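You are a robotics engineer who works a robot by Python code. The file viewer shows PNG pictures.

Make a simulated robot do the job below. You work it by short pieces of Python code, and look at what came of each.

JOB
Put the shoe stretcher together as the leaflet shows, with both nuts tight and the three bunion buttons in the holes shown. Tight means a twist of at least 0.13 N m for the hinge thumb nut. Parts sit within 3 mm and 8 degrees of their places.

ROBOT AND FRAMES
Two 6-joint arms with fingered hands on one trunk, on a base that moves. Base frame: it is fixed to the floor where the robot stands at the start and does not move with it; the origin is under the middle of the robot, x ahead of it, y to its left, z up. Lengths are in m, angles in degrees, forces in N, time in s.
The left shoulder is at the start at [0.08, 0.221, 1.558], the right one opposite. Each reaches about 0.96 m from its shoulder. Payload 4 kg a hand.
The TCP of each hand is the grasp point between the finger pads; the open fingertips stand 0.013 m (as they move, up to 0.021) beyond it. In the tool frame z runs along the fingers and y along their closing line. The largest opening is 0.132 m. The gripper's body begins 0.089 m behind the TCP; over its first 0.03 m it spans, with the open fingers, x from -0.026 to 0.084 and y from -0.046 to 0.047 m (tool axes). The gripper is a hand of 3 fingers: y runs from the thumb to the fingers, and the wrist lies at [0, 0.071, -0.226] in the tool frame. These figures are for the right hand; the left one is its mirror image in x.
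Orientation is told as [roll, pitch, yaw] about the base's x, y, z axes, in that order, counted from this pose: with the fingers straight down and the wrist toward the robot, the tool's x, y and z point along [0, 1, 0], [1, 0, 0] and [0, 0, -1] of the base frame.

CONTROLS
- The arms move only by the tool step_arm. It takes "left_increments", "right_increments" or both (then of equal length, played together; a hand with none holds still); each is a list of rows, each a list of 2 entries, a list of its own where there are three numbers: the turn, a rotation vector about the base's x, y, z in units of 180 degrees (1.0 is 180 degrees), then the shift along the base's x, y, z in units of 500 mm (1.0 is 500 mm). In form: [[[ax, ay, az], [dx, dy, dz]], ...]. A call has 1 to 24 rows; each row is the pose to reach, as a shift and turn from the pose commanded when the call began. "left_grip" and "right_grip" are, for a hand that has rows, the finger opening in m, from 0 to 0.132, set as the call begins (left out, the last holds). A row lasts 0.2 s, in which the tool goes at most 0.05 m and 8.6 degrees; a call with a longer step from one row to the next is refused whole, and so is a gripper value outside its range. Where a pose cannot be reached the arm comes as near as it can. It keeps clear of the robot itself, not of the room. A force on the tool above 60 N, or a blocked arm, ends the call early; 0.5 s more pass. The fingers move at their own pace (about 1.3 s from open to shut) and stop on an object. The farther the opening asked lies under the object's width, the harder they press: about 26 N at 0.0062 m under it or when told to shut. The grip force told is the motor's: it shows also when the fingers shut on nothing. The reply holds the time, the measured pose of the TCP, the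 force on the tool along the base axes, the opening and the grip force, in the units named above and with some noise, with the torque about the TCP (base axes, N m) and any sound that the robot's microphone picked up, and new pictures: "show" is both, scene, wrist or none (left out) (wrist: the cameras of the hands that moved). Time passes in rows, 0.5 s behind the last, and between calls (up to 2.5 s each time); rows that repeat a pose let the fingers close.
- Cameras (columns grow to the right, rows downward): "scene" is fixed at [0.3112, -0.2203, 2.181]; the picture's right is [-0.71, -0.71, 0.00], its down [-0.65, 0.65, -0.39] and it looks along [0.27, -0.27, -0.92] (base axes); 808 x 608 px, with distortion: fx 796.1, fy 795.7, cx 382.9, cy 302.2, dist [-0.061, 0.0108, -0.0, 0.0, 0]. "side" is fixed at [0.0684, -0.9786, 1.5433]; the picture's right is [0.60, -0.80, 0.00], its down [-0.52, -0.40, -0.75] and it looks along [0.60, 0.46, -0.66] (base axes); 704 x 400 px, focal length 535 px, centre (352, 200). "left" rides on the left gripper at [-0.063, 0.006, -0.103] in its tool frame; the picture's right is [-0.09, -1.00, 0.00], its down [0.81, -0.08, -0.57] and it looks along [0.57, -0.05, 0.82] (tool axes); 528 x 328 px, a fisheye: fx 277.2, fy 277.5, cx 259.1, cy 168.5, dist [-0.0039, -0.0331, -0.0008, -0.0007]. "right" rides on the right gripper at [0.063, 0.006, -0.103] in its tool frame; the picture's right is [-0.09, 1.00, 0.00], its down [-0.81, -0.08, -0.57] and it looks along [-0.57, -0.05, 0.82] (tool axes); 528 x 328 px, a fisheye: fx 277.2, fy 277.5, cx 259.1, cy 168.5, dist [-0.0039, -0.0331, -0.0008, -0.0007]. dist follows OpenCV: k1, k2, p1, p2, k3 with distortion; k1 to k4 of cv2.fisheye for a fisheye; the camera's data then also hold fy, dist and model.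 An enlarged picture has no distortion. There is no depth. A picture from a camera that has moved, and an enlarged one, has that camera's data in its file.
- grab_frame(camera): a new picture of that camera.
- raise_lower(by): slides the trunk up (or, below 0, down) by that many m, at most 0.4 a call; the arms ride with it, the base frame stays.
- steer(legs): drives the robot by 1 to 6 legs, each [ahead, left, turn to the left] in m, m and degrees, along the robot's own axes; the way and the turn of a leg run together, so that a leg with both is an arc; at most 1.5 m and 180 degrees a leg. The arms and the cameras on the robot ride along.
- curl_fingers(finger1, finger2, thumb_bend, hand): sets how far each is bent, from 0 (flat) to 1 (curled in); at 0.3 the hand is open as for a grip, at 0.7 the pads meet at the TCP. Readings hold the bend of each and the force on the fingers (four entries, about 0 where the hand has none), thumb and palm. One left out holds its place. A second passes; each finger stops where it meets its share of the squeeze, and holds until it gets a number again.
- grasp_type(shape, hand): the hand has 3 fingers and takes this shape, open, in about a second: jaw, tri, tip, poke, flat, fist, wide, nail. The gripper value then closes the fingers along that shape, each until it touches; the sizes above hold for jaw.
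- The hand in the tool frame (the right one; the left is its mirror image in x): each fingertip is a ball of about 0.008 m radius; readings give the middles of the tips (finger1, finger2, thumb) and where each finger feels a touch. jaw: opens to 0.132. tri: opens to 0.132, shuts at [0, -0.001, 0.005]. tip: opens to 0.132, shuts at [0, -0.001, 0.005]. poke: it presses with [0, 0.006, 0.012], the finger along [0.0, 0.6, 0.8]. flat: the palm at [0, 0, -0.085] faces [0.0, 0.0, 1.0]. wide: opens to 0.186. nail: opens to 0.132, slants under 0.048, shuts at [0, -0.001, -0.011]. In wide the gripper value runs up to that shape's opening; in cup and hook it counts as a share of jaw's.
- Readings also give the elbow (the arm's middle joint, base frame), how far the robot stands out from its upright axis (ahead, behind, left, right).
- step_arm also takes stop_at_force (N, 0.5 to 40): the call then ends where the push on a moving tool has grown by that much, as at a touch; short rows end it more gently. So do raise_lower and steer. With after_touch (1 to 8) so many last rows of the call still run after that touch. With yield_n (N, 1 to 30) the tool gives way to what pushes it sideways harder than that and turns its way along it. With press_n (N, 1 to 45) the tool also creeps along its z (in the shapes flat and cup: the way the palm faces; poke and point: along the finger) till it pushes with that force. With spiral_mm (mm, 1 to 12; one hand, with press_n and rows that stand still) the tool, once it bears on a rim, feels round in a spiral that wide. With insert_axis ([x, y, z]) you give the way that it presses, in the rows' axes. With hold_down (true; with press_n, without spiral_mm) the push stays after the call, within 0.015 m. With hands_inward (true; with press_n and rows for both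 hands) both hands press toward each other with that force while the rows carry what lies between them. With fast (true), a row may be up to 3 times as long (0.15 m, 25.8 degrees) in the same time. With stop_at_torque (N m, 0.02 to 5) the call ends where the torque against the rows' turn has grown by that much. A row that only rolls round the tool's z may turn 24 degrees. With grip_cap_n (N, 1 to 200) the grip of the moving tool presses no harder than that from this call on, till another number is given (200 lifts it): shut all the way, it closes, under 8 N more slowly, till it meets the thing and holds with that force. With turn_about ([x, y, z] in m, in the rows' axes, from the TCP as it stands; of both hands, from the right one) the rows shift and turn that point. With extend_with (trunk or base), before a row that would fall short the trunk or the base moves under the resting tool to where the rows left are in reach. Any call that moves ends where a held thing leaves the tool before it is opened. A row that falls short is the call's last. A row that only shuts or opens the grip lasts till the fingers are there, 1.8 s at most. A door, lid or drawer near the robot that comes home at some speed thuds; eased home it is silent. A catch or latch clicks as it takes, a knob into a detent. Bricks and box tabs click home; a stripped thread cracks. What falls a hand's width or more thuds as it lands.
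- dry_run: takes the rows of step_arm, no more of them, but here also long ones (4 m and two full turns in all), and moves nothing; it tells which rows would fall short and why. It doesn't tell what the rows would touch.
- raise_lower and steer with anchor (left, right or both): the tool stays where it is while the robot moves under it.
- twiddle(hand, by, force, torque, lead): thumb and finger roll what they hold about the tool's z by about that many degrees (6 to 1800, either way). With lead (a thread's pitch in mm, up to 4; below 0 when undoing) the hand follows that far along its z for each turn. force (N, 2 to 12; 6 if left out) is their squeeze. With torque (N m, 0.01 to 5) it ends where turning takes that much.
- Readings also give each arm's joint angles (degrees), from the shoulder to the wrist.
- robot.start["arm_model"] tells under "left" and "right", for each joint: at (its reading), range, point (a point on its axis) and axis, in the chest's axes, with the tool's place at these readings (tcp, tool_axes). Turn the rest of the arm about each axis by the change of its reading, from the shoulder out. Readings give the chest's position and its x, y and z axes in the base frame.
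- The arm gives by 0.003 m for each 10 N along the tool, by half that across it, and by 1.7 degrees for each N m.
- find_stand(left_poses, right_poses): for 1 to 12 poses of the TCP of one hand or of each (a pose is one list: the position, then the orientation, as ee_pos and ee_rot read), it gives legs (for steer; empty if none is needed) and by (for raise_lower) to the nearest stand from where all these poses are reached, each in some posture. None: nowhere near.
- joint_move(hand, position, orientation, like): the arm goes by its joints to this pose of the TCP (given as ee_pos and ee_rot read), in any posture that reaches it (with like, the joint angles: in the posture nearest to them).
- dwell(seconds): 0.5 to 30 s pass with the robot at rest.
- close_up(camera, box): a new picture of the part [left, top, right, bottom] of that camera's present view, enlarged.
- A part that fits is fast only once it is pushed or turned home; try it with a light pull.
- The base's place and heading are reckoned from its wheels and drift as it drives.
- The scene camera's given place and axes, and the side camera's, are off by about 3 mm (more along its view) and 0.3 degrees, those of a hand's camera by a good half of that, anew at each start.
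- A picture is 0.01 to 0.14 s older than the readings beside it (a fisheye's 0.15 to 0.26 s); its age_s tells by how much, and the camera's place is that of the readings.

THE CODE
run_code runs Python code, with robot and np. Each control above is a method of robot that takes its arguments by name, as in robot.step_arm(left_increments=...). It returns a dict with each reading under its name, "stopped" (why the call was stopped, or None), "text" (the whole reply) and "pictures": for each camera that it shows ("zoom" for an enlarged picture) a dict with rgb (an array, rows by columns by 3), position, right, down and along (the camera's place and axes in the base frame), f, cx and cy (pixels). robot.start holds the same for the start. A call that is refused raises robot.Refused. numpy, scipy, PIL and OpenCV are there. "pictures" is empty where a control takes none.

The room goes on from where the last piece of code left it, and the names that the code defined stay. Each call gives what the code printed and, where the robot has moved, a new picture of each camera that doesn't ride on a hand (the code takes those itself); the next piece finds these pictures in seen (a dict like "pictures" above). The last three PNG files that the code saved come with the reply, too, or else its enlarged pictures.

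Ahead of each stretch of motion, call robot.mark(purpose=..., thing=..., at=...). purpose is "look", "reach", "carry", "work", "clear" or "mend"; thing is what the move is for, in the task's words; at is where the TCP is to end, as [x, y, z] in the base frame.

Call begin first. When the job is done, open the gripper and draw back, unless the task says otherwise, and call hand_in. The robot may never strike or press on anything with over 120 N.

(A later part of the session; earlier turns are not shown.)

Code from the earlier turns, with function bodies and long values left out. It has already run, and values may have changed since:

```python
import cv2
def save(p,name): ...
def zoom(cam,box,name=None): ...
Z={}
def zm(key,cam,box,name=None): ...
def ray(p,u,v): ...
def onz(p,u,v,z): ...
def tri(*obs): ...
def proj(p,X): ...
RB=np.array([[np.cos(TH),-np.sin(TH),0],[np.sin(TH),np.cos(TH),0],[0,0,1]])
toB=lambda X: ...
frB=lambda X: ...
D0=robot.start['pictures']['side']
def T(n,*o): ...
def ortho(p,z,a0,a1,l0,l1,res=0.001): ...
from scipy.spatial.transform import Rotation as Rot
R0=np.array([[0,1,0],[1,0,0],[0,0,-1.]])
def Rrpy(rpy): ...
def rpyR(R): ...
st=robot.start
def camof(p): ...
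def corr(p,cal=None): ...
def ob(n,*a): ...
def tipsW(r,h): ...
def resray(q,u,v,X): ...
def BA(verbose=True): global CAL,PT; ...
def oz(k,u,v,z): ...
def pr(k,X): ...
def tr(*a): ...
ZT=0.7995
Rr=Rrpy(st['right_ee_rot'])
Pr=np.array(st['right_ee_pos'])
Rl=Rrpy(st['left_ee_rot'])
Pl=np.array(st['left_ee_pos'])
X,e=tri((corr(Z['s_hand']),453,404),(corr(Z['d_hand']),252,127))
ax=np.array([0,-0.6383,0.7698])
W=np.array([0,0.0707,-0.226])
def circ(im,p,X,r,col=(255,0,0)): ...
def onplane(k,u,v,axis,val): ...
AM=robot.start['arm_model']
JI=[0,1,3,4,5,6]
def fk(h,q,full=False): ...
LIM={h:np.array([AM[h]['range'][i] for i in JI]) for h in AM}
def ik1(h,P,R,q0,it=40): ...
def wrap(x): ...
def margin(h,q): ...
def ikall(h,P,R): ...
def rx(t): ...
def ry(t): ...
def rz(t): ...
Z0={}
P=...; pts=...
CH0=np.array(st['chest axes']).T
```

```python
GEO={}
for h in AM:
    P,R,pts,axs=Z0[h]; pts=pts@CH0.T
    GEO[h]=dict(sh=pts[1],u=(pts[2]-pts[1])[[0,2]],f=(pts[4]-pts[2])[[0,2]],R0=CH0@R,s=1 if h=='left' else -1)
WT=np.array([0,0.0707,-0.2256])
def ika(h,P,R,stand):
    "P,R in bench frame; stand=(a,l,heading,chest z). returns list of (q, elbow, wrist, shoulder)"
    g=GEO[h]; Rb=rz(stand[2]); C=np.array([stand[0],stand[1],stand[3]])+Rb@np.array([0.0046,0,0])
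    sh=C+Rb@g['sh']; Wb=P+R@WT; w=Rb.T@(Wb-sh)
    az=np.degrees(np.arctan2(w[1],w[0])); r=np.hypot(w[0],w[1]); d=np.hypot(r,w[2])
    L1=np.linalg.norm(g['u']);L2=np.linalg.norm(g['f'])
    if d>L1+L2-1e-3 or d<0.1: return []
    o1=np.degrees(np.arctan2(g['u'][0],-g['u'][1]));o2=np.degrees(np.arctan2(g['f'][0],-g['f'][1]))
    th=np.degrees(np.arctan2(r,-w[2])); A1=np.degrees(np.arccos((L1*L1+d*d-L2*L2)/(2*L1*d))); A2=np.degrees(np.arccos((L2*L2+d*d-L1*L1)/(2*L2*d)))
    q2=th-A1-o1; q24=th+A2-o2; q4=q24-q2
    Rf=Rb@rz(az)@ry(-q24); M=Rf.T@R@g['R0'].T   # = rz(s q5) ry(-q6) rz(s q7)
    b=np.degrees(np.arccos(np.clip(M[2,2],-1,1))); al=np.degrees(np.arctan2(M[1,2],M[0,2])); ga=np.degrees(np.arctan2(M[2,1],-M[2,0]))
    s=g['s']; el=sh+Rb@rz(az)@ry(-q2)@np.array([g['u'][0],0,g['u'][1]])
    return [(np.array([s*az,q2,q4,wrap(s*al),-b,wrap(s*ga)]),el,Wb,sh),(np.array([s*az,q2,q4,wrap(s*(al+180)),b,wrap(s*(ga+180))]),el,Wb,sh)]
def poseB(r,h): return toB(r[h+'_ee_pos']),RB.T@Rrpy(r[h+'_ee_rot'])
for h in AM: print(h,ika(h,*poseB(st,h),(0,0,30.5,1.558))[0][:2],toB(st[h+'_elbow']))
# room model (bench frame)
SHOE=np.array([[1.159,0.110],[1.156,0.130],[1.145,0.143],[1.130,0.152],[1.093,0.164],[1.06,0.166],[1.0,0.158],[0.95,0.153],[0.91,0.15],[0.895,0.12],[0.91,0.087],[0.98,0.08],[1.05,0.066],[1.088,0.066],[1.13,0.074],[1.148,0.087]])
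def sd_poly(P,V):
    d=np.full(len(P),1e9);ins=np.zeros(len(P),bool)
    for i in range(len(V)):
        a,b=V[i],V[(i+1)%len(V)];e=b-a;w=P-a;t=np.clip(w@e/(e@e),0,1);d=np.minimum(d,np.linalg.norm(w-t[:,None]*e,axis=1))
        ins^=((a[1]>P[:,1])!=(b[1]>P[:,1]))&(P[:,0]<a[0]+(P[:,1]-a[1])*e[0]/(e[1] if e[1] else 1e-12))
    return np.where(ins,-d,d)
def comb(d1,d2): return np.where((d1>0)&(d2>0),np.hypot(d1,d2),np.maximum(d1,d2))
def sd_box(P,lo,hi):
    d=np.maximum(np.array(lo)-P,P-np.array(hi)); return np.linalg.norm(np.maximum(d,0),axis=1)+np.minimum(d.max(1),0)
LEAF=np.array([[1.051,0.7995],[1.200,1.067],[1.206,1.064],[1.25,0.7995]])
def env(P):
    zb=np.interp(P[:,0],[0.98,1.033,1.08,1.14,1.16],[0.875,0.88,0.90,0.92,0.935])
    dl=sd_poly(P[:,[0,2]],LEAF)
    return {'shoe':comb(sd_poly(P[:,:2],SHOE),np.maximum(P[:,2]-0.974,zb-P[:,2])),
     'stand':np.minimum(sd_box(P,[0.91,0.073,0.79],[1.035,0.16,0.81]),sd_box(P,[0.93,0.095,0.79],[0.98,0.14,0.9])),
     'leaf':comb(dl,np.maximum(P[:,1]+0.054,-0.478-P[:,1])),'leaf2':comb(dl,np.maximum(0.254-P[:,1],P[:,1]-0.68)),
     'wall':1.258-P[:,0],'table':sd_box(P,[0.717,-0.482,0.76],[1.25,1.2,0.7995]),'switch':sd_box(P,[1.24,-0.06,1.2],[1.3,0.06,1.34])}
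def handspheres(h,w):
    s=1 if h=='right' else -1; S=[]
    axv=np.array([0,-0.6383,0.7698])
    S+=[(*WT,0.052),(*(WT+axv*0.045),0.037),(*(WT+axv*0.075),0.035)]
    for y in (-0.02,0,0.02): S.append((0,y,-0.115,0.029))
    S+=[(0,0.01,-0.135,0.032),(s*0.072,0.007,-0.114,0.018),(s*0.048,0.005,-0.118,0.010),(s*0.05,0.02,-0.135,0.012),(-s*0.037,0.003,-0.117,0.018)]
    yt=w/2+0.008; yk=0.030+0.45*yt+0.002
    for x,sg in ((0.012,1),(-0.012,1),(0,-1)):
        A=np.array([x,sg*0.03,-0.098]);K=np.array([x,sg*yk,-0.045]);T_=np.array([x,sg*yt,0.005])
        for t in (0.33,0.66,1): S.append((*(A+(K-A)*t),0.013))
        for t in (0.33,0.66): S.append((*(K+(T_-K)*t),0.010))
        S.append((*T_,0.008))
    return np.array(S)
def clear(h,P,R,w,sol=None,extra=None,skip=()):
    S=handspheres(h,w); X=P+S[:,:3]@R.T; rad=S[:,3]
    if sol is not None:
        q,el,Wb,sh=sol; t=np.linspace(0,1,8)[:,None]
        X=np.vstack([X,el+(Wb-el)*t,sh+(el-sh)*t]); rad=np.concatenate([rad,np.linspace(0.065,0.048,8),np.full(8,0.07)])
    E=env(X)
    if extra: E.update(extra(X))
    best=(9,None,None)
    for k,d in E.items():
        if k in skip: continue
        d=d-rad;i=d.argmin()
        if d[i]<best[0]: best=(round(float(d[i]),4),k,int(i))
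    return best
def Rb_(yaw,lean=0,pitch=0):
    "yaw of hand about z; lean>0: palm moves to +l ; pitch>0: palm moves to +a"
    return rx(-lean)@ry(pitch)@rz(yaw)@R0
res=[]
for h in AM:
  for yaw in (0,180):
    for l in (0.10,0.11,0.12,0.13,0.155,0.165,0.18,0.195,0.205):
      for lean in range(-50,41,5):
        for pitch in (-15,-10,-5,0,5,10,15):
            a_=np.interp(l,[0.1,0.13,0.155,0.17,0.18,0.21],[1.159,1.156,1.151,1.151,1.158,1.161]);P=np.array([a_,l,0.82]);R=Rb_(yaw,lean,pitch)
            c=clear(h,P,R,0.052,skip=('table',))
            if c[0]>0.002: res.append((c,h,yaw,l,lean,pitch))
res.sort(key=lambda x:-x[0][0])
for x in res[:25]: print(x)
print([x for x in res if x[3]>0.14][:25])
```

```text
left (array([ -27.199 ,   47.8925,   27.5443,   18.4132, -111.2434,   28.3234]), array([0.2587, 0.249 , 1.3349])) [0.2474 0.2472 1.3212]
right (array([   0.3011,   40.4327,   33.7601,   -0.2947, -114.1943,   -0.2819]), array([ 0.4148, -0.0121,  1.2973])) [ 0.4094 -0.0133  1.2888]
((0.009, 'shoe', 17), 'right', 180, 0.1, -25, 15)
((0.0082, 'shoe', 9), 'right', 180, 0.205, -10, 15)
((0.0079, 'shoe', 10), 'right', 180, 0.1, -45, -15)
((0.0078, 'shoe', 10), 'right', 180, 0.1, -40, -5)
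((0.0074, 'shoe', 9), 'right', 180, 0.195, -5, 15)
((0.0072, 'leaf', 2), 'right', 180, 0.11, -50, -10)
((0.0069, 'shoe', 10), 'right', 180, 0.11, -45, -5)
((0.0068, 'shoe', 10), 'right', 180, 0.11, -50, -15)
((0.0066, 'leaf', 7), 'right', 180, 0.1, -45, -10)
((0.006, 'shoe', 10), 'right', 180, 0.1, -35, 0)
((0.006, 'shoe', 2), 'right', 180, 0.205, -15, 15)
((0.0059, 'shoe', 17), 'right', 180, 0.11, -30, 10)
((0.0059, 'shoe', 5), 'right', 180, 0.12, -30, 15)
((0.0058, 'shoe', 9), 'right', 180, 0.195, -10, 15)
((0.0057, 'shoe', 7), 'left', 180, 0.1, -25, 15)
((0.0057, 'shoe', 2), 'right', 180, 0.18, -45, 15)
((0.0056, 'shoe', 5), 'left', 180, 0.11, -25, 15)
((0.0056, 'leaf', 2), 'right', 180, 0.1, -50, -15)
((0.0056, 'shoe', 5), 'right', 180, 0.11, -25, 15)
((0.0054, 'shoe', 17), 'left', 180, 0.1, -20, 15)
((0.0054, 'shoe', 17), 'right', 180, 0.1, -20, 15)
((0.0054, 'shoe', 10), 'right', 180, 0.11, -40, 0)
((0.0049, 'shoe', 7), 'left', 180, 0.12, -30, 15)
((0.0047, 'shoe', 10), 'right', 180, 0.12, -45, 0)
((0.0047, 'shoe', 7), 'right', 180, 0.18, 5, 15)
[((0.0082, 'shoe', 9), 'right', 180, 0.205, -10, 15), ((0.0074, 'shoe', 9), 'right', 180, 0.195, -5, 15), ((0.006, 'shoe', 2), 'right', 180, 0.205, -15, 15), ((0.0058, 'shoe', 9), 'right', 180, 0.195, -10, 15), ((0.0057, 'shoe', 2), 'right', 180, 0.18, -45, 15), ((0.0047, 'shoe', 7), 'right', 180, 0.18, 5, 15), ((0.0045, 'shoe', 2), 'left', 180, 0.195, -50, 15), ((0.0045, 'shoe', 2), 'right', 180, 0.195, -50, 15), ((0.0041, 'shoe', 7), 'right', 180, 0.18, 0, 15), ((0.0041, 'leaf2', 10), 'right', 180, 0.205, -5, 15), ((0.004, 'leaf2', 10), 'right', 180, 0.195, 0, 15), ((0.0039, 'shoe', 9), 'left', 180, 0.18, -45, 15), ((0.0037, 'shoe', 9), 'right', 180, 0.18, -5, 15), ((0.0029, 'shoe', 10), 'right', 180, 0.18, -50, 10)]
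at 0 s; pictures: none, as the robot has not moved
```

```python
def best(h,P,R,stand):
    s=[x for x in ika(h,np.array(P,float),R,stand)]
    if not s: return None,-99
    x=max(s,key=lambda x:margin(h,x[0])); return x,margin(h,x[0])
def yawmap(h,P,stand,lean=0,pitch=0):
    out=''
    for y in range(-180,180,15):
        s=ika(h,np.array(P,float),Rb_(y,lean,pitch),stand)
        out+=('|' if y%90==0 else '')+('.' if not s else 'o' if margin(h,s[0][0])>4 else 'f' if margin(h,s[1][0])>4 else '-')
    return out
LOC={'studs':(0.8,-0.336,0.85),'wedgeplace':(0.8,-0.39,0.835),'wedge':(0.935,-0.103,0.83),'link':(0.95,-0.284,0.815),'nut1':(1.0,-0.09,0.81),'nut2':(0.946,-0.434,0.81),'pinplace':(0.8,-0.145,0.84),'ring':(0.782,-0.043,0.81),'handle':(0.95,-0.19,0.81),'A':(1.14,0.005,0.82)}
for stand in [(0.40,-0.15,0,1.30),(0.40,-0.15,0,1.42),(0.40,-0.28,0,1.30),(0.40,0.0,0,1.30)]:
    print(stand)
    for n,P in LOC.items(): print('%10s'%n,'L',yawmap('left',P,stand),'  R',yawmap('right',P,stand))
    for lean,pitch in ((-35,0),(-25,15)):
        for n,P in (('Bpick',(1.159,0.11,0.82)),('Bplace',(0.777,-0.434,0.82))):
            x,m=best('right',P,Rb_(180,lean,pitch),stand); print(n,lean,pitch,None if x is None else x[0].round(),round(m))
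```

```text
(0.4, -0.15, 0, 1.3)
     studs L |ooo---|------|---ooo|oo--oo   R |--oooo|------|------|--oooo
wedgeplace L |ooo---|------|--oooo|oo--oo   R |-oooo-|------|------|-ooooo
     wedge L |ooooo-|------|-----o|oooo--   R |oo-ooo|ooo---|------|--oooo
      link L |ooooo-|------|---ooo|ooo--o   R |--oooo|o-----|------|-ooooo
      nut1 L |oooooo|------|-----o|ooooo-   R |oo-ooo|oooo--|------|-ooooo
      nut2 L |oo....|......|.....o|ooo-oo   R |-ooooo|------|------|ooooo-
  pinplace L |ooo---|------|-----o|ooo--o   R |oo--oo|oo----|------|----oo
      ring L |oooo--|------|------|oooo--   R |ooo-oo|ooo---|------|----oo
    handle L |ooooo-|------|----oo|oooo-o   R |o--ooo|oo----|------|--oooo
         A L |-ooooo|......|......|ooooo-   R |......|......|......|......
Bpick -35 0 None -99
Bplace -35 0 [  40.  -11.  121. -131.   91.  -18.] 24
Bpick -25 15 None -99
Bplace -25 15 [  30.   -5.  120. -146.  101.  -13.] 14
(0.4, -0.15, 0, 1.42)
     studs L |ooooo-|------|-ooooo|oo--oo   R |-ooooo|o-----|------|oooooo
wedgeplace L |oooooo|o....o|oooooo|oo-ooo   R |-ooooo|o-----|------|oooooo
     wedge L |oooooo|o-----|---ooo|ooooo-   R |oo-ooo|ooooo-|------|oooooo
      link L |ooooo.|......|...ooo|ooo--o   R |o-oooo|ooo---|-----o|oooooo
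      nut1 L |oooooo|ooo...|.ooooo|ooooo-   R |oo-ooo|ooo...|......|..oooo
      nut2 L |......|......|......|......   R |-ooooo|oo----|----oo|ooooo-
  pinplace L |ooooo-|------|---ooo|oooo-o   R |oo-ooo|oooo--|------|--oooo
      ring L |oooooo|------|----oo|ooooo-   R |ooo-oo|ooooo-|------|--oooo
    handle L |oooooo|oooo.o|oooooo|oooo-o   R |o-oooo|oooo--|-----o|oooooo
         A L |-oo...|......|......|...ooo   R |......|......|......|......
Bpick -35 0 None -99
Bplace -35 0 [  40.  -12.  102. -130.   78.  -33.] 34
Bpick -25 15 None -99
Bplace -25 15 [  30.   -8.  102. -147.   84.  -25.] 17
(0.4, -0.28, 0, 1.3)
     studs L |ooo---|------|-----o|ooo--o   R |oo-ooo|o-----|------|---ooo
wedgeplace L |ooo---|------|----oo|ooo-oo   R |o-oooo|o-----|------|---ooo
     wedge L |-ooooo|------|------|ooooo-   R |ooo-oo|ooooo-|------|--oooo
      link L |ooooo-|------|----oo|oooo--   R |o--ooo|oo----|------|--oooo
      nut1 L |-ooooo|o-----|------|oooooo   R |oo--oo|ooo...|......|...ooo
      nut2 L |oooooo|---.--|--oooo|ooo--o   R |--oooo|o-----|------|-ooooo
  pinplace L |oooo--|------|------|-oooo-   R |ooo-oo|ooo---|------|----oo
      ring L |-ooooo|------|------|-ooooo   R |oooo-o|ooooo-|------|----oo
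    handle L |oooooo|------|-----o|ooooo-   R |oo-ooo|oooo--|------|--oooo
         A L |--oooo|o.....|......|.ooooo   R |......|......|......|......
Bpick -35 0 None -99
Bplace -35 0 [  16.  -21.  129. -141.   73.   -2.] 18
Bpick -25 15 None -99
Bplace -25 15 [   7.  -11.  126. -155.   90.    5.] 9
(0.4, 0.0, 0, 1.3)
     studs L |ooooo.|......|oooooo|oo-ooo   R |oooo--|------|------|oooo--
wedgeplace L |o.....|......|...ooo|oo-ooo   R |oooo--|------|------|oooo-o
     wedge L |ooooo-|------|----oo|ooo--o   R |o-oooo|o-----|------|--oooo
      link L |oo....|......|.....o|ooo-oo   R |-ooooo|------|------|ooooo-
      nut1 L |oooooo|--....|---ooo|oooo-o   R |o-oooo|oo----|------|-ooooo
      nut2 L |......|......|......|......   R |ooooo-|------|-----o|oooo--
  pinplace L |ooo---|------|----oo|oo--oo   R |o-oooo|------|------|--oooo
      ring L |ooo---|------|----oo|ooo-oo   R |oo-ooo|oo----|------|---ooo
    handle L |oooooo|......|.ooooo|ooo-oo   R |-ooooo|o-----|------|-ooooo
         A L |oooo..|......|......|.oooo-   R |o-oooo|......|......|...ooo
Bpick -35 0 [ -18.   48.   36.   22.  -36. -161.] 11
Bplace -35 0 [  57.    6.  103.   53. -102.  152.] 13
Bpick -25 15 None -99
Bplace -25 15 [  48.    9.  104.   37. -108.  152.] 7
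at 0 s; pictures: none, as the robot has not moved
```

```python
def gposeB(lc,yaw,lean,pitch,ztip=0.818):
    R=Rb_(yaw,lean,pitch); inner=np.interp(0.208-lc,[0,28.9e-3,29.1e-3,0.079,0.14],[1.1752,1.1745,1.165,1.1745,1.1745]); outer=np.interp(0.208-lc,[-0.01,0.018,0.04,0.06,0.08,0.1],[1.1495,1.1434,1.138,1.136,1.137,1.141])
    c=np.array([(inner+outer)/2,lc,ztip]); return c-0.005*R[:,2],R,inner-outer
for h in AM:
  for lc in (0.154,0.16,0.195):
    for pitch in (0,5,10,15,20):
        res=[]
        for yaw in range(165,201,5):
            for lean in range(-25,31,5):
                P,R,w=gposeB(lc,yaw,lean,pitch); res.append((clear(h,P,R,w+0.016,skip=('table',)),yaw,lean))
        res.sort(key=lambda x:-x[0][0]); print(h,lc,pitch,res[:3])
```

```text
left 0.154 0 [((-0.0109, 'shoe', 5), 195, 10), ((-0.0118, 'shoe', 10), 190, 10), ((-0.0118, 'leaf2', 7), 200, 15)]
left 0.154 5 [((-0.0062, 'shoe', 5), 195, 10), ((-0.0073, 'shoe', 5), 200, 10), ((-0.0075, 'leaf2', 7), 190, 10)]
left 0.154 10 [((-0.0036, 'leaf2', 7), 200, 10), ((-0.0057, 'shoe', 5), 180, 5), ((-0.0058, 'leaf2', 7), 195, 10)]
left 0.154 15 [((-0.0001, 'shoe', 11), 170, 5), ((-0.0015, 'shoe', 10), 165, 5), ((-0.0015, 'shoe', 11), 175, 5)]
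left 0.154 20 [((0.0045, 'shoe', 5), 200, 5), ((0.004, 'leaf2', 7), 195, 5), ((0.0037, 'shoe', 11), 165, 0)]
left 0.16 0 [((-0.0089, 'leaf2', 7), 200, 10), ((-0.0114, 'leaf2', 7), 195, 10), ((-0.0133, 'leaf2', 7), 190, 10)]
left 0.16 5 [((-0.009, 'shoe', 5), 190, 5), ((-0.0093, 'leaf2', 7), 200, 10), ((-0.0094, 'shoe', 10), 185, 5)]
left 0.16 10 [((-0.0039, 'leaf2', 7), 190, 5), ((-0.0048, 'shoe', 5), 195, 5), ((-0.0053, 'leaf2', 7), 185, 5)]
left 0.16 15 [((0.0003, 'leaf2', 7), 200, 5), ((-0.0012, 'shoe', 11), 170, 0), ((-0.0021, 'shoe', 11), 175, 0)]
left 0.16 20 [((0.0046, 'leaf2', 7), 165, 0), ((0.004, 'leaf2', 7), 180, 0), ((0.0039, 'leaf2', 7), 170, 0)]
left 0.195 0 [((-0.0133, 'leaf2', 7), 200, -5), ((-0.0145, 'shoe', 2), 180, -10), ((-0.0149, 'shoe', 10), 175, -10)]
left 0.195 5 [((-0.0092, 'leaf2', 7), 180, -10), ((-0.0094, 'shoe', 2), 185, -10), ((-0.0095, 'leaf2', 7), 170, -10)]
left 0.195 10 [((-0.0045, 'shoe', 2), 200, -10), ((-0.0046, 'leaf2', 7), 195, -10), ((-0.0059, 'shoe', 2), 165, -15)]
left 0.195 15 [((0.001, 'leaf2', 7), 165, -15), ((0.0009, 'leaf2', 7), 175, -15), ((0.0007, 'leaf2', 7), 170, -15)]
left 0.195 20 [((0.0093, 'shoe', 2), 165, -20), ((0.0086, 'shoe', 1), 200, -15), ((0.0083, 'shoe', 2), 170, -20)]
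right 0.154 0 [((-0.0001, 'leaf2', 10), 200, 25), ((-0.0031, 'shoe', 7), 200, 20), ((-0.0049, 'shoe', 7), 195, 25)]
right 0.154 5 [((0.0007, 'shoe', 7), 195, 20), ((0.0002, 'shoe', 11), 200, 20), ((-0.0013, 'leaf2', 2), 200, 25)]
right 0.154 10 [((0.0049, 'shoe', 11), 195, 20), ((0.0045, 'shoe', 7), 190, 20), ((0.0039, 'shoe', 11), 200, 20)]
right 0.154 15 [((0.0065, 'shoe', 11), 185, 15), ((0.0055, 'shoe', 11), 190, 15), ((0.005, 'shoe', 11), 200, 15)]
right 0.154 20 [((0.0121, 'shoe', 11), 200, 15), ((0.0095, 'shoe', 11), 200, 10), ((0.0088, 'shoe', 11), 180, 10)]
right 0.16 0 [((-0.0023, 'shoe', 7), 200, 20), ((-0.0061, 'leaf2', 10), 200, 25), ((-0.0065, 'shoe', 9), 200, 15)]
right 0.16 5 [((0.0023, 'leaf2', 10), 200, 20), ((0.0012, 'leaf2', 10), 195, 20), ((-0.0005, 'shoe', 9), 195, 15)]
right 0.16 10 [((0.0034, 'shoe', 7), 190, 15), ((0.0031, 'shoe', 11), 195, 15), ((0.0023, 'leaf2', 10), 200, 20)]
right 0.16 15 [((0.0087, 'shoe', 11), 195, 15), ((0.0084, 'shoe', 11), 200, 15), ((0.008, 'leaf2', 0), 190, 15)]
right 0.16 20 [((0.0113, 'leaf2', 0), 185, 10), ((0.0113, 'shoe', 11), 200, 10), ((0.0107, 'shoe', 11), 190, 10)]
right 0.195 0 [((-0.0032, 'leaf2', 10), 200, 5), ((-0.0033, 'shoe', 9), 200, 0), ((-0.0045, 'leaf2', 10), 195, 5)]
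right 0.195 5 [((0.0061, 'shoe', 9), 200, 0), ((0.0027, 'shoe', 9), 195, 0), ((-0.0003, 'shoe', 9), 190, 0)]
right 0.195 10 [((0.0073, 'leaf2', 10), 200, 0), ((0.0071, 'shoe', 2), 195, -5), ((0.006, 'leaf2', 10), 195, 0)]
right 0.195 15 [((0.0163, 'shoe', 5), 195, -5), ((0.0157, 'leaf2', 10), 190, -5), ((0.0153, 'shoe', 5), 200, -5)]
right 0.195 20 [((0.0106, 'wall', 3), 200, -10), ((0.0106, 'wall', 3), 200, -5), ((0.0101, 'wall', 3), 195, -10)]
at 0 s; pictures: none, as the robot has not moved
```

```python
print('leg R foot',oz('S0',497,455,0),oz('start_right',233,146,0))
print('leg L foot',oz('r0_c',140,182,0),oz('start_left',151,72,0))
zm('l0_base','left',[320,0,528,200],'a.png'); Z['l0_base']['cam']='left'
zm('s_leg','scene',[470,360,590,470],'b.png')
for z in (0.15,0.25,0.3):
    print(z,[onz(corr(Z['start_left']),*p,z)[:2] for p in [(337,70),(345,100),(360,123),(400,131),(440,130),(470,50),(450,20),(410,2),(352,5)]])
print([onz(corr(Z['start_left']),*p,0.28)[:2] for p in [(440,45),(426,105)]])
print('base in side',onz(corr(D0),75,362,0.25),onz(corr(D0),100,398,0.25))
```

```text
leg R foot [ 0.7505 -0.4465  0.    ] [ 0.7585 -0.4344  0.    ]
leg L foot [0.7711 0.6571 0.    ] [0.7621 0.6657 0.    ]
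0.15 [array([0.2743, 0.0854]), array([0.22  , 0.1944]), array([0.1353, 0.2797]), array([-0.0579,  0.2891]), array([-0.2724,  0.2513]), array([-0.3081, -0.1455]), array([-0.1603, -0.231 ]), array([ 0.0417, -0.2346]), array([ 0.2614, -0.1582])]
0.25 [array([0.3058, 0.0628]), array([0.2573, 0.1603]), array([0.1816, 0.2365]), array([0.009 , 0.2449]), array([-0.1827,  0.2111]), array([-0.2147, -0.1435]), array([-0.0826, -0.2199]), array([ 0.098 , -0.2231]), array([ 0.2943, -0.1548])]
0.3 [array([0.3215, 0.0515]), array([0.2759, 0.1432]), array([0.2048, 0.2148]), array([0.0424, 0.2228]), array([-0.1379,  0.191 ]), array([-0.1679, -0.1425]), array([-0.0437, -0.2144]), array([ 0.1261, -0.2174]), array([ 0.3108, -0.1531])]
[array([-0.036 , -0.1131]), array([-0.0462,  0.1139])]
base in side [0.2545 0.1166 0.25  ] [ 0.2349 -0.0311  0.25  ]
at 0 s; pictures: a.png, b.png
```

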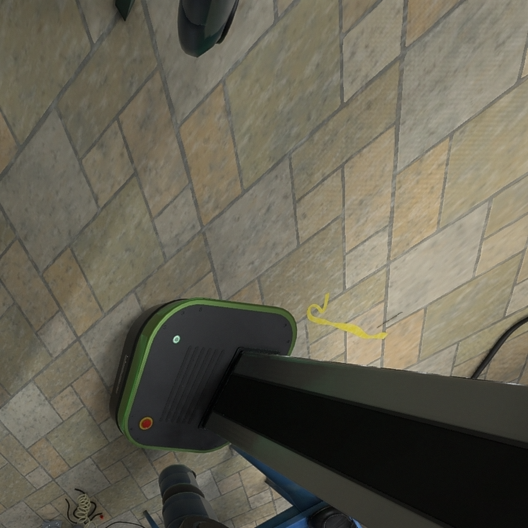

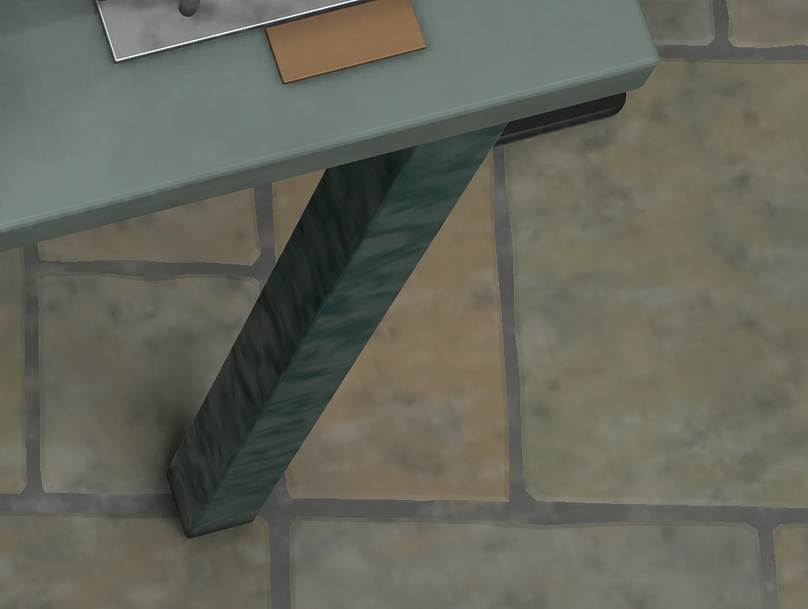

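```python
# half outline in its own frame: s along hinge->toe, t toward outer side (hinge hole at origin)
HALF=np.array([[-0.010,-0.0125],[0.029,-0.0125],[0.029,-0.003],[0.079,-0.0125],[0.138,-0.0125],[0.134,-0.001],[0.123,0.011],[0.104,0.020],[0.08,0.0255],[0.057,0.027],[0.033,0.024],[0.017,0.0195],[-0.010,0.0135]])
def densify(V,n=6): return np.vstack([V[i]+(V[(i+1)%len(V)]-V[i])*t for i in range(len(V)) for t in np.arange(n)/n])
HD=densify(HALF)
def halfpts(hinge,dirdeg,side,zs=(0.0,0.028)):
    d=np.array([np.cos(np.radians(dirdeg)),np.sin(np.radians(dirdeg))]); n=side*np.array([-d[1],d[0]])
    xy=np.array(hinge[:2])+HD[:,:1]*d+HD[:,1:]*n
    return np.vstack([np.c_[xy,np.full(len(xy),ZT+z)] for z in zs])
HB=halfpts((1.163,0.208),-90.3,-1); HA=halfpts((1.195,0.0143),183.76,1)
for yaw,lean,pitch in [(180,-5,15),(185,-5,14),(185,-3,12),(190,-3,12),(185,0,12)]:
    P,R,w=gposeB(0.195,yaw,lean,pitch,0.8225)
    print(yaw,lean,pitch,P,w,[clear('right',P+[0,0,dz],R,0.05,skip=('table',)) for dz in (0,0.03,0.06,0.1)])
    for dy,da,dl in [(15,0.012,0),(20,0.008,0),(25,0.003,0),(20,0.01,-0.005)]:
        Q=rz(dy); P2=P+[da,dl,0]; H=(HB-P)@Q.T+P2
        print('   ',dy,da,'half-shoe',sd_poly(H[:,:2],SHOE).min().round(4),'maxa',H[:,0].max().round(3),[clear('right',P2+[0,0,dz],Q@R,0.03,skip=('table',)) for dz in (0.005,0.05,0.1)])
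```

```text
180 -5 15 [1.161  0.1946 0.8273] 0.03039583539298074 [(0.007, 'shoe', 7), (0.0069, 'shoe', 7), (0.0107, 'shoe', 13), (0.0119, 'shoe', 13)]
    15 0.012 half-shoe 0.0088 maxa 1.219 [(0.0062, 'wall', 3), (0.0062, 'wall', 3), (0.0062, 'wall', 3)]
    20 0.008 half-shoe 0.0098 maxa 1.225 [(0.0067, 'leaf2', 10), (0.0067, 'leaf2', 10), (0.0068, 'leaf2', 10)]
    25 0.003 half-shoe 0.0099 maxa 1.229 [(0.0054, 'leaf2', 10), (0.0054, 'leaf2', 10), (0.0069, 'leaf2', 10)]
    20 0.01 half-shoe 0.0096 maxa 1.227 [(0.0087, 'wall', 3), (0.0071, 'shoe', 13), (0.0081, 'shoe', 13)]
185 -5 14 [1.1609 0.1946 0.8273] 0.03039583539298074 [(0.0104, 'shoe', 9), (0.0077, 'shoe', 13), (0.007, 'shoe', 13), (0.008, 'shoe', 13)]
    15 0.012 half-shoe 0.0088 maxa 1.219 [(0.0086, 'wall', 3), (0.0086, 'wall', 3), (0.0086, 'wall', 3)]
    20 0.008 half-shoe 0.0098 maxa 1.225 [(0.009, 'leaf2', 10), (0.0082, 'shoe', 13), (0.0089, 'shoe', 13)]
    25 0.003 half-shoe 0.0099 maxa 1.229 [(0.0081, 'leaf2', 10), (0.0055, 'shoe', 13), (0.0063, 'shoe', 13)]
    20 0.01 half-shoe 0.0096 maxa 1.227 [(0.0112, 'wall', 3), (0.005, 'shoe', 13), (0.0057, 'shoe', 13)]
185 -3 12 [1.1607 0.1947 0.8274] 0.03039583539298074 [(0.0066, 'shoe', 9), (0.0075, 'shoe', 7), (0.0084, 'shoe', 13), (0.0092, 'shoe', 13)]
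    15 0.012 half-shoe 0.0088 maxa 1.219 [(0.0071, 'leaf2', 10), (0.0071, 'leaf2', 10), (0.0075, 'leaf2', 10)]
    20 0.008 half-shoe 0.0099 maxa 1.225 [(0.0064, 'leaf2', 10), (0.0064, 'leaf2', 10), (0.0086, 'shoe', 13)]
    25 0.003 half-shoe 0.01 maxa 1.229 [(0.0059, 'leaf2', 10), (0.0051, 'shoe', 13), (0.0058, 'shoe', 13)]
    20 0.01 half-shoe 0.0097 maxa 1.227 [(0.0114, 'leaf2', 10), (0.0048, 'shoe', 13), (0.0055, 'shoe', 13)]
190 -3 12 [1.1607 0.1947 0.8274] 0.03039583539298074 [(0.0106, 'shoe', 9), (0.0062, 'shoe', 13), (0.0051, 'shoe', 13), (0.0059, 'shoe', 13)]
    15 0.012 half-shoe 0.0088 maxa 1.219 [(0.0086, 'leaf2', 10), (0.0086, 'leaf2', 10), (0.0096, 'leaf2', 10)]
    20 0.008 half-shoe 0.0099 maxa 1.225 [(0.0081, 'leaf2', 10), (0.007, 'shoe', 13), (0.0075, 'shoe', 13)]
    25 0.003 half-shoe 0.01 maxa 1.229 [(0.0079, 'leaf2', 10), (0.0044, 'shoe', 13), (0.005, 'shoe', 13)]
    20 0.01 half-shoe 0.0097 maxa 1.227 [(0.0131, 'leaf2', 10), (0.0037, 'shoe', 13), (0.0043, 'shoe', 13)]
185 0 12 [1.1607 0.195  0.8274] 0.03039583539298074 [(0.0044, 'leaf2', 10), (0.0044, 'leaf2', 10), (0.0044, 'leaf2', 10), (0.0054, 'leaf2', 10)]
    15 0.012 half-shoe 0.0089 maxa 1.219 [(0.0009, 'leaf2', 10), (0.0009, 'leaf2', 10), (0.0016, 'leaf2', 10)]
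    20 0.008 half-shoe 0.0099 maxa 1.225 [(0.0004, 'leaf2', 10), (0.0004, 'leaf2', 10), (0.0038, 'leaf2', 10)]
    25 0.003 half-shoe 0.0101 maxa 1.229 [(0.0001, 'leaf2', 10), (0.0001, 'leaf2', 10), (0.0077, 'shoe', 13)]
    20 0.01 half-shoe 0.0098 maxa 1.227 [(0.0054, 'leaf2', 10), (0.0054, 'leaf2', 10), (0.0074, 'leaf2', 10)]
at 0 s; pictures: none, as the robot has not moved
```

```python
PB,RBg,_=gposeB(0.195,185,-5,14,0.8225)
Bposes=[(PB,RBg),(PB+[0,0,0.17],RBg),(PB+[0.012,0,0.03],rz(18)@RBg),(PB+[0.012,0,0.19],rz(18)@RBg)]
def m0(h,P,R,stand,br=0):
    s=ika(h,np.array(P,float),R,stand)
    if not s: return None
    return s[br]
out=[]
for a0 in (0.42,0.46,0.50):
  for l0 in (-0.25,-0.2,-0.15,-0.1,-0.05):
    for hd in (30,40,50,60):
      for z in (1.27,1.32):
        ss=[m0('right',P,R,(a0,l0,hd,z)) for P,R in Bposes]
        if any(s is None for s in ss): continue
        q=np.array([s[0] for s in ss])
        if q[:,2].min()<22: continue
        if (q[:,5]<0).all() or (q[:,5]>0).all():
            out.append((round(172-np.abs(q[:,5]).max()),a0,l0,hd,z,q[0].round(),q[2].round()))
out.sort(key=lambda x:-x[0])
for o in out[:30]: print(o)
```

```text
(17, 0.5, -0.25, 50, 1.27, array([   1.,   50.,   46.,  -15.,  -74., -133.]), array([   2.,   54.,   45.,   -6.,  -72., -153.]))
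(17, 0.5, -0.25, 50, 1.32, array([   1.,   52.,   36.,  -16.,  -65., -130.]), array([   2.,   54.,   35.,   -6.,  -63., -152.]))
(16, 0.5, -0.2, 40, 1.32, array([  -7.,   52.,   34.,  -15.,  -63., -132.]), array([  -6.,   55.,   33.,   -6.,  -62., -154.]))
(15, 0.5, -0.25, 60, 1.27, array([  12.,   42.,   62.,  -14.,  -80., -136.]), array([  14.,   45.,   61.,   -5.,  -79., -156.]))
(15, 0.5, -0.25, 60, 1.32, array([  12.,   41.,   55.,  -14.,  -73., -134.]), array([  14.,   44.,   54.,   -5.,  -72., -155.]))
(15, 0.5, -0.2, 40, 1.27, array([  -7.,   51.,   45.,  -14.,  -73., -135.]), array([  -6.,   54.,   44.,   -5.,  -71., -155.]))
(14, 0.5, -0.2, 50, 1.27, array([   4.,   42.,   62.,  -13.,  -80., -138.]), array([   5.,   45.,   61.,   -4.,  -79., -157.]))
(14, 0.5, -0.2, 50, 1.32, array([   4.,   41.,   55.,  -14.,  -72., -136.]), array([   5.,   44.,   54.,   -5.,  -72., -156.]))
(14, 0.5, -0.15, 30, 1.32, array([ -15.,   54.,   31.,  -14.,  -61., -134.]), array([ -14.,   57.,   29.,   -4.,  -60., -157.]))
(13, 0.46, -0.25, 60, 1.27, array([  15.,   48.,   51.,  -13.,  -75., -138.]), array([  16.,   52.,   49.,   -4.,  -74., -158.]))
(13, 0.46, -0.25, 60, 1.32, array([  15.,   49.,   41.,  -14.,  -66., -135.]), array([  16.,   52.,   40.,   -4.,  -65., -157.]))
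(13, 0.5, -0.15, 30, 1.27, array([ -15.,   52.,   43.,  -13.,  -71., -137.]), array([ -14.,   56.,   41.,   -4.,  -70., -157.]))
(12, 0.46, -0.2, 50, 1.27, array([   6.,   48.,   51.,  -12.,  -74., -139.]), array([   8.,   52.,   48.,   -3.,  -73., -159.]))
(12, 0.46, -0.2, 50, 1.32, array([   6.,   49.,   41.,  -13.,  -66., -137.]), array([   8.,   52.,   40.,   -4.,  -65., -158.]))
(12, 0.5, -0.2, 60, 1.27, array([  16.,   35.,   73.,  -12.,  -85., -140.]), array([  17.,   39.,   72.,   -4.,  -84., -159.]))
(12, 0.5, -0.2, 60, 1.32, array([  16.,   34.,   67.,  -12.,  -77., -139.]), array([  17.,   37.,   67.,   -4.,  -77., -159.]))
(12, 0.5, -0.15, 40, 1.27, array([  -4.,   42.,   61.,  -12.,  -79., -139.]), array([  -3.,   46.,   60.,   -4.,  -79., -159.]))
(12, 0.5, -0.15, 40, 1.32, array([  -4.,   42.,   54.,  -13.,  -72., -138.]), array([  -3.,   45.,   53.,   -4.,  -71., -158.]))
(11, 0.42, -0.25, 60, 1.27, array([  17.,   57.,   34.,  -12.,  -66., -138.]), array([  19.,   62.,   29.,   -3.,  -64., -159.]))
(11, 0.46, -0.15, 40, 1.32, array([  -2.,   50.,   39.,  -12.,  -64., -139.]), array([  -0.,   53.,   37.,   -3.,  -64., -160.]))
(11, 0.5, -0.15, 50, 1.27, array([   7.,   36.,   73.,  -12.,  -84., -142.]), array([   9.,   39.,   72.,   -3.,  -84., -160.]))
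(11, 0.5, -0.15, 50, 1.32, array([   7.,   34.,   67.,  -12.,  -77., -140.]), array([   9.,   37.,   67.,   -3.,  -77., -160.]))
(10, 0.42, -0.2, 50, 1.27, array([   9.,   57.,   33.,  -12.,  -66., -139.]), array([  10.,   62.,   28.,   -3.,  -63., -161.]))
(10, 0.46, -0.2, 60, 1.27, array([  18.,   41.,   64.,  -11.,  -80., -142.]), array([  20.,   44.,   63.,   -2.,  -80., -161.]))
(10, 0.46, -0.2, 60, 1.32, array([  18.,   40.,   57.,  -12.,  -73., -141.]), array([  20.,   43.,   56.,   -3.,  -73., -161.]))
(10, 0.46, -0.15, 40, 1.27, array([  -2.,   49.,   49.,  -12.,  -73., -141.]), array([  -0.,   53.,   46.,   -3.,  -72., -161.]))
(10, 0.5, -0.1, 30, 1.27, array([ -12.,   44.,   59.,  -11.,  -78., -142.]), array([ -10.,   47.,   57.,   -2.,  -77., -161.]))
(10, 0.5, -0.1, 30, 1.32, array([ -12.,   43.,   51.,  -12.,  -70., -140.]), array([ -10.,   46.,   50.,   -3.,  -70., -161.]))
(9, 0.46, -0.15, 50, 1.27, array([  10.,   41.,   64.,  -11.,  -80., -143.]), array([  11.,   45.,   62.,   -2.,  -80., -163.]))
(9, 0.46, -0.15, 50, 1.32, array([  10.,   40.,   57.,  -11.,  -72., -142.]), array([  11.,   43.,   56.,   -2.,  -72., -162.]))
at 0 s; pictures: none, as the robot has not moved
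```

```python
AC=0.7992; LS=-0.3357
def fmt(s,h): return '   none   ' if s is None else '%3d%s'%(margin(h,s[0]),s[0].round().astype(int))
PBp=PB+np.array([AC-0.018-1.163,LS-0.208,0.03])
PAp=np.array([AC+0.0255,LS-0.056,0.826])
for stand in [(0.38,-0.28,0),(0.40,-0.25,0),(0.40,-0.22,-10),(0.38,-0.3,-10),(0.40,-0.26,15)]:
    print(stand)
    for z in (1.30,1.40,1.46,1.52):
        s=stand+(z,)
        print(' ',z,'Bpl',fmt(m0('right',PBp,rz(-4)@RBg,s),'right'),'Apick L',fmt(m0('left',(1.139,0.003,0.822),rz(3.8)@rx(0)@ry(-10)@rz(-90)@R0,s),'left'),
          'Apl L',fmt(m0('left',PAp,Rb_(0,-10,0),s),'left'),'Apl R',fmt(m0('right',PAp,Rb_(0,-10,0),s),'right'))
```

```text
(0.38, -0.28, 0)
  1.3 Bpl  13[ -22   -1  127   -4  -99 -159] Apick L  28[ -1  48  43 -41 -86 -81] Apl L -22[ -41   32   71   28 -138   59] Apl R -35[  -9   12  103   28 -151   26]
  1.4 Bpl  14[ -22   -7  115   -4  -81 -157] Apick L    none    Apl L  -7[ -41   33   54   22 -122   50] Apl R -20[  -9    9   89   19 -136   15]
  1.46 Bpl  15[ -22   -8  106   -4  -71 -157] Apick L    none    Apl L   6[ -41   38   35   20 -109   44] Apl R -11[  -9   10   78   17 -126   11]
  1.52 Bpl  16[ -22   -7   95   -5  -61 -156] Apick L    none    Apl L    none    Apl R   0[  -9   12   65   15 -115    7]
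(0.4, -0.25, 0)
  1.3 Bpl  10[ -18   -6  131   -2  -99 -162] Apick L  23[ -4  43  52 -41 -91 -81] Apl L -20[ -44   33   70   30 -135   63] Apl R -38[  -5    9  107   25 -153   20]
  1.4 Bpl  10[ -18  -12  119   -2  -80 -161] Apick L    none    Apl L  -4[ -44   34   52   24 -120   53] Apl R -22[  -5    6   94   17 -138   10]
  1.46 Bpl  11[ -18  -13  110   -3  -70 -161] Apick L    none    Apl L   8[ -44   40   31   21 -106   47] Apl R -13[  -5    6   83   14 -128    6]
  1.52 Bpl  11[ -18  -12   99   -3  -60 -160] Apick L    none    Apl L    none    Apl R  -2[  -5    8   70   12 -118    4]
(0.4, -0.22, -10)
  1.3 Bpl   5[ -23   -1  126    0  -98 -166] Apick L  18[  5  35  66 -41 -97 -84] Apl L -20[ -38   30   75   33 -135   69] Apl R -37[ -12   14  100   20 -152   13]
  1.4 Bpl   5[ -23   -7  114    0  -81 -166] Apick L  31[  5  37  46 -41 -83 -72] Apl L  -5[ -38   30   58   27 -121   58] Apl R -22[ -12   12   86   14 -137    5]
  1.46 Bpl   5[ -23   -8  105    0  -71 -166] Apick L    none    Apl L   5[ -38   34   42   24 -109   52] Apl R -12[ -12   12   75   12 -127    2]
  1.52 Bpl   5[ -23   -7   95    0  -61 -166] Apick L    none    Apl L    none    Apl R   0[ -12   15   61   10 -116    0]
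(0.38, -0.3, -10)
  1.3 Bpl  14[ -34    5  119   -5  -98 -157] Apick L  25[ 12  39  60 -40 -90 -88] Apl L -27[ -30   24   85   31 -142   63] Apl R -32[ -22   18   93   29 -147   28]
  1.4 Bpl  16[ -34    0  107   -5  -81 -156] Apick L  34[ 12  42  36 -42 -75 -75] Apl L -13[ -30   22   71   23 -128   52] Apl R -17[ -22   16   80   21 -133   17]
  1.46 Bpl  17[ -34   -1   98   -5  -71 -155] Apick L    none    Apl L  -2[ -30   24   58   21 -118   48] Apl R  -7[ -22   17   68   18 -123   13]
  1.52 Bpl  18[ -34    0   88   -6  -61 -153] Apick L    none    Apl L  10[ -30   30   38   19 -104   42] Apl R   4[ -22   21   52   16 -111    9]
(0.4, -0.26, 15)
  1.3 Bpl   7[  -3  -15  140   -2  -98 -162] Apick L    none    Apl L -15[ -55   43   53   25 -131   54] Apl R -40[  12    1  117   24 -155   18]
  1.4 Bpl  10[  -3  -21  126   -2  -79 -161] Apick L    none    Apl L   6[ -55   50   23   19 -109   44] Apl R -24[  12   -3  103   15 -139    8]
  1.46 Bpl  11[  -3  -21  117   -3  -68 -161] Apick L    none    Apl L    none    Apl R -14[  12   -3   93   13 -130    4]
  1.52 Bpl  11[  -3  -20  106   -3  -59 -160] Apick L    none    Apl L    none    Apl R  -4[  12   -1   81   11 -120    2]
at 0 s; pictures: none, as the robot has not moved
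```

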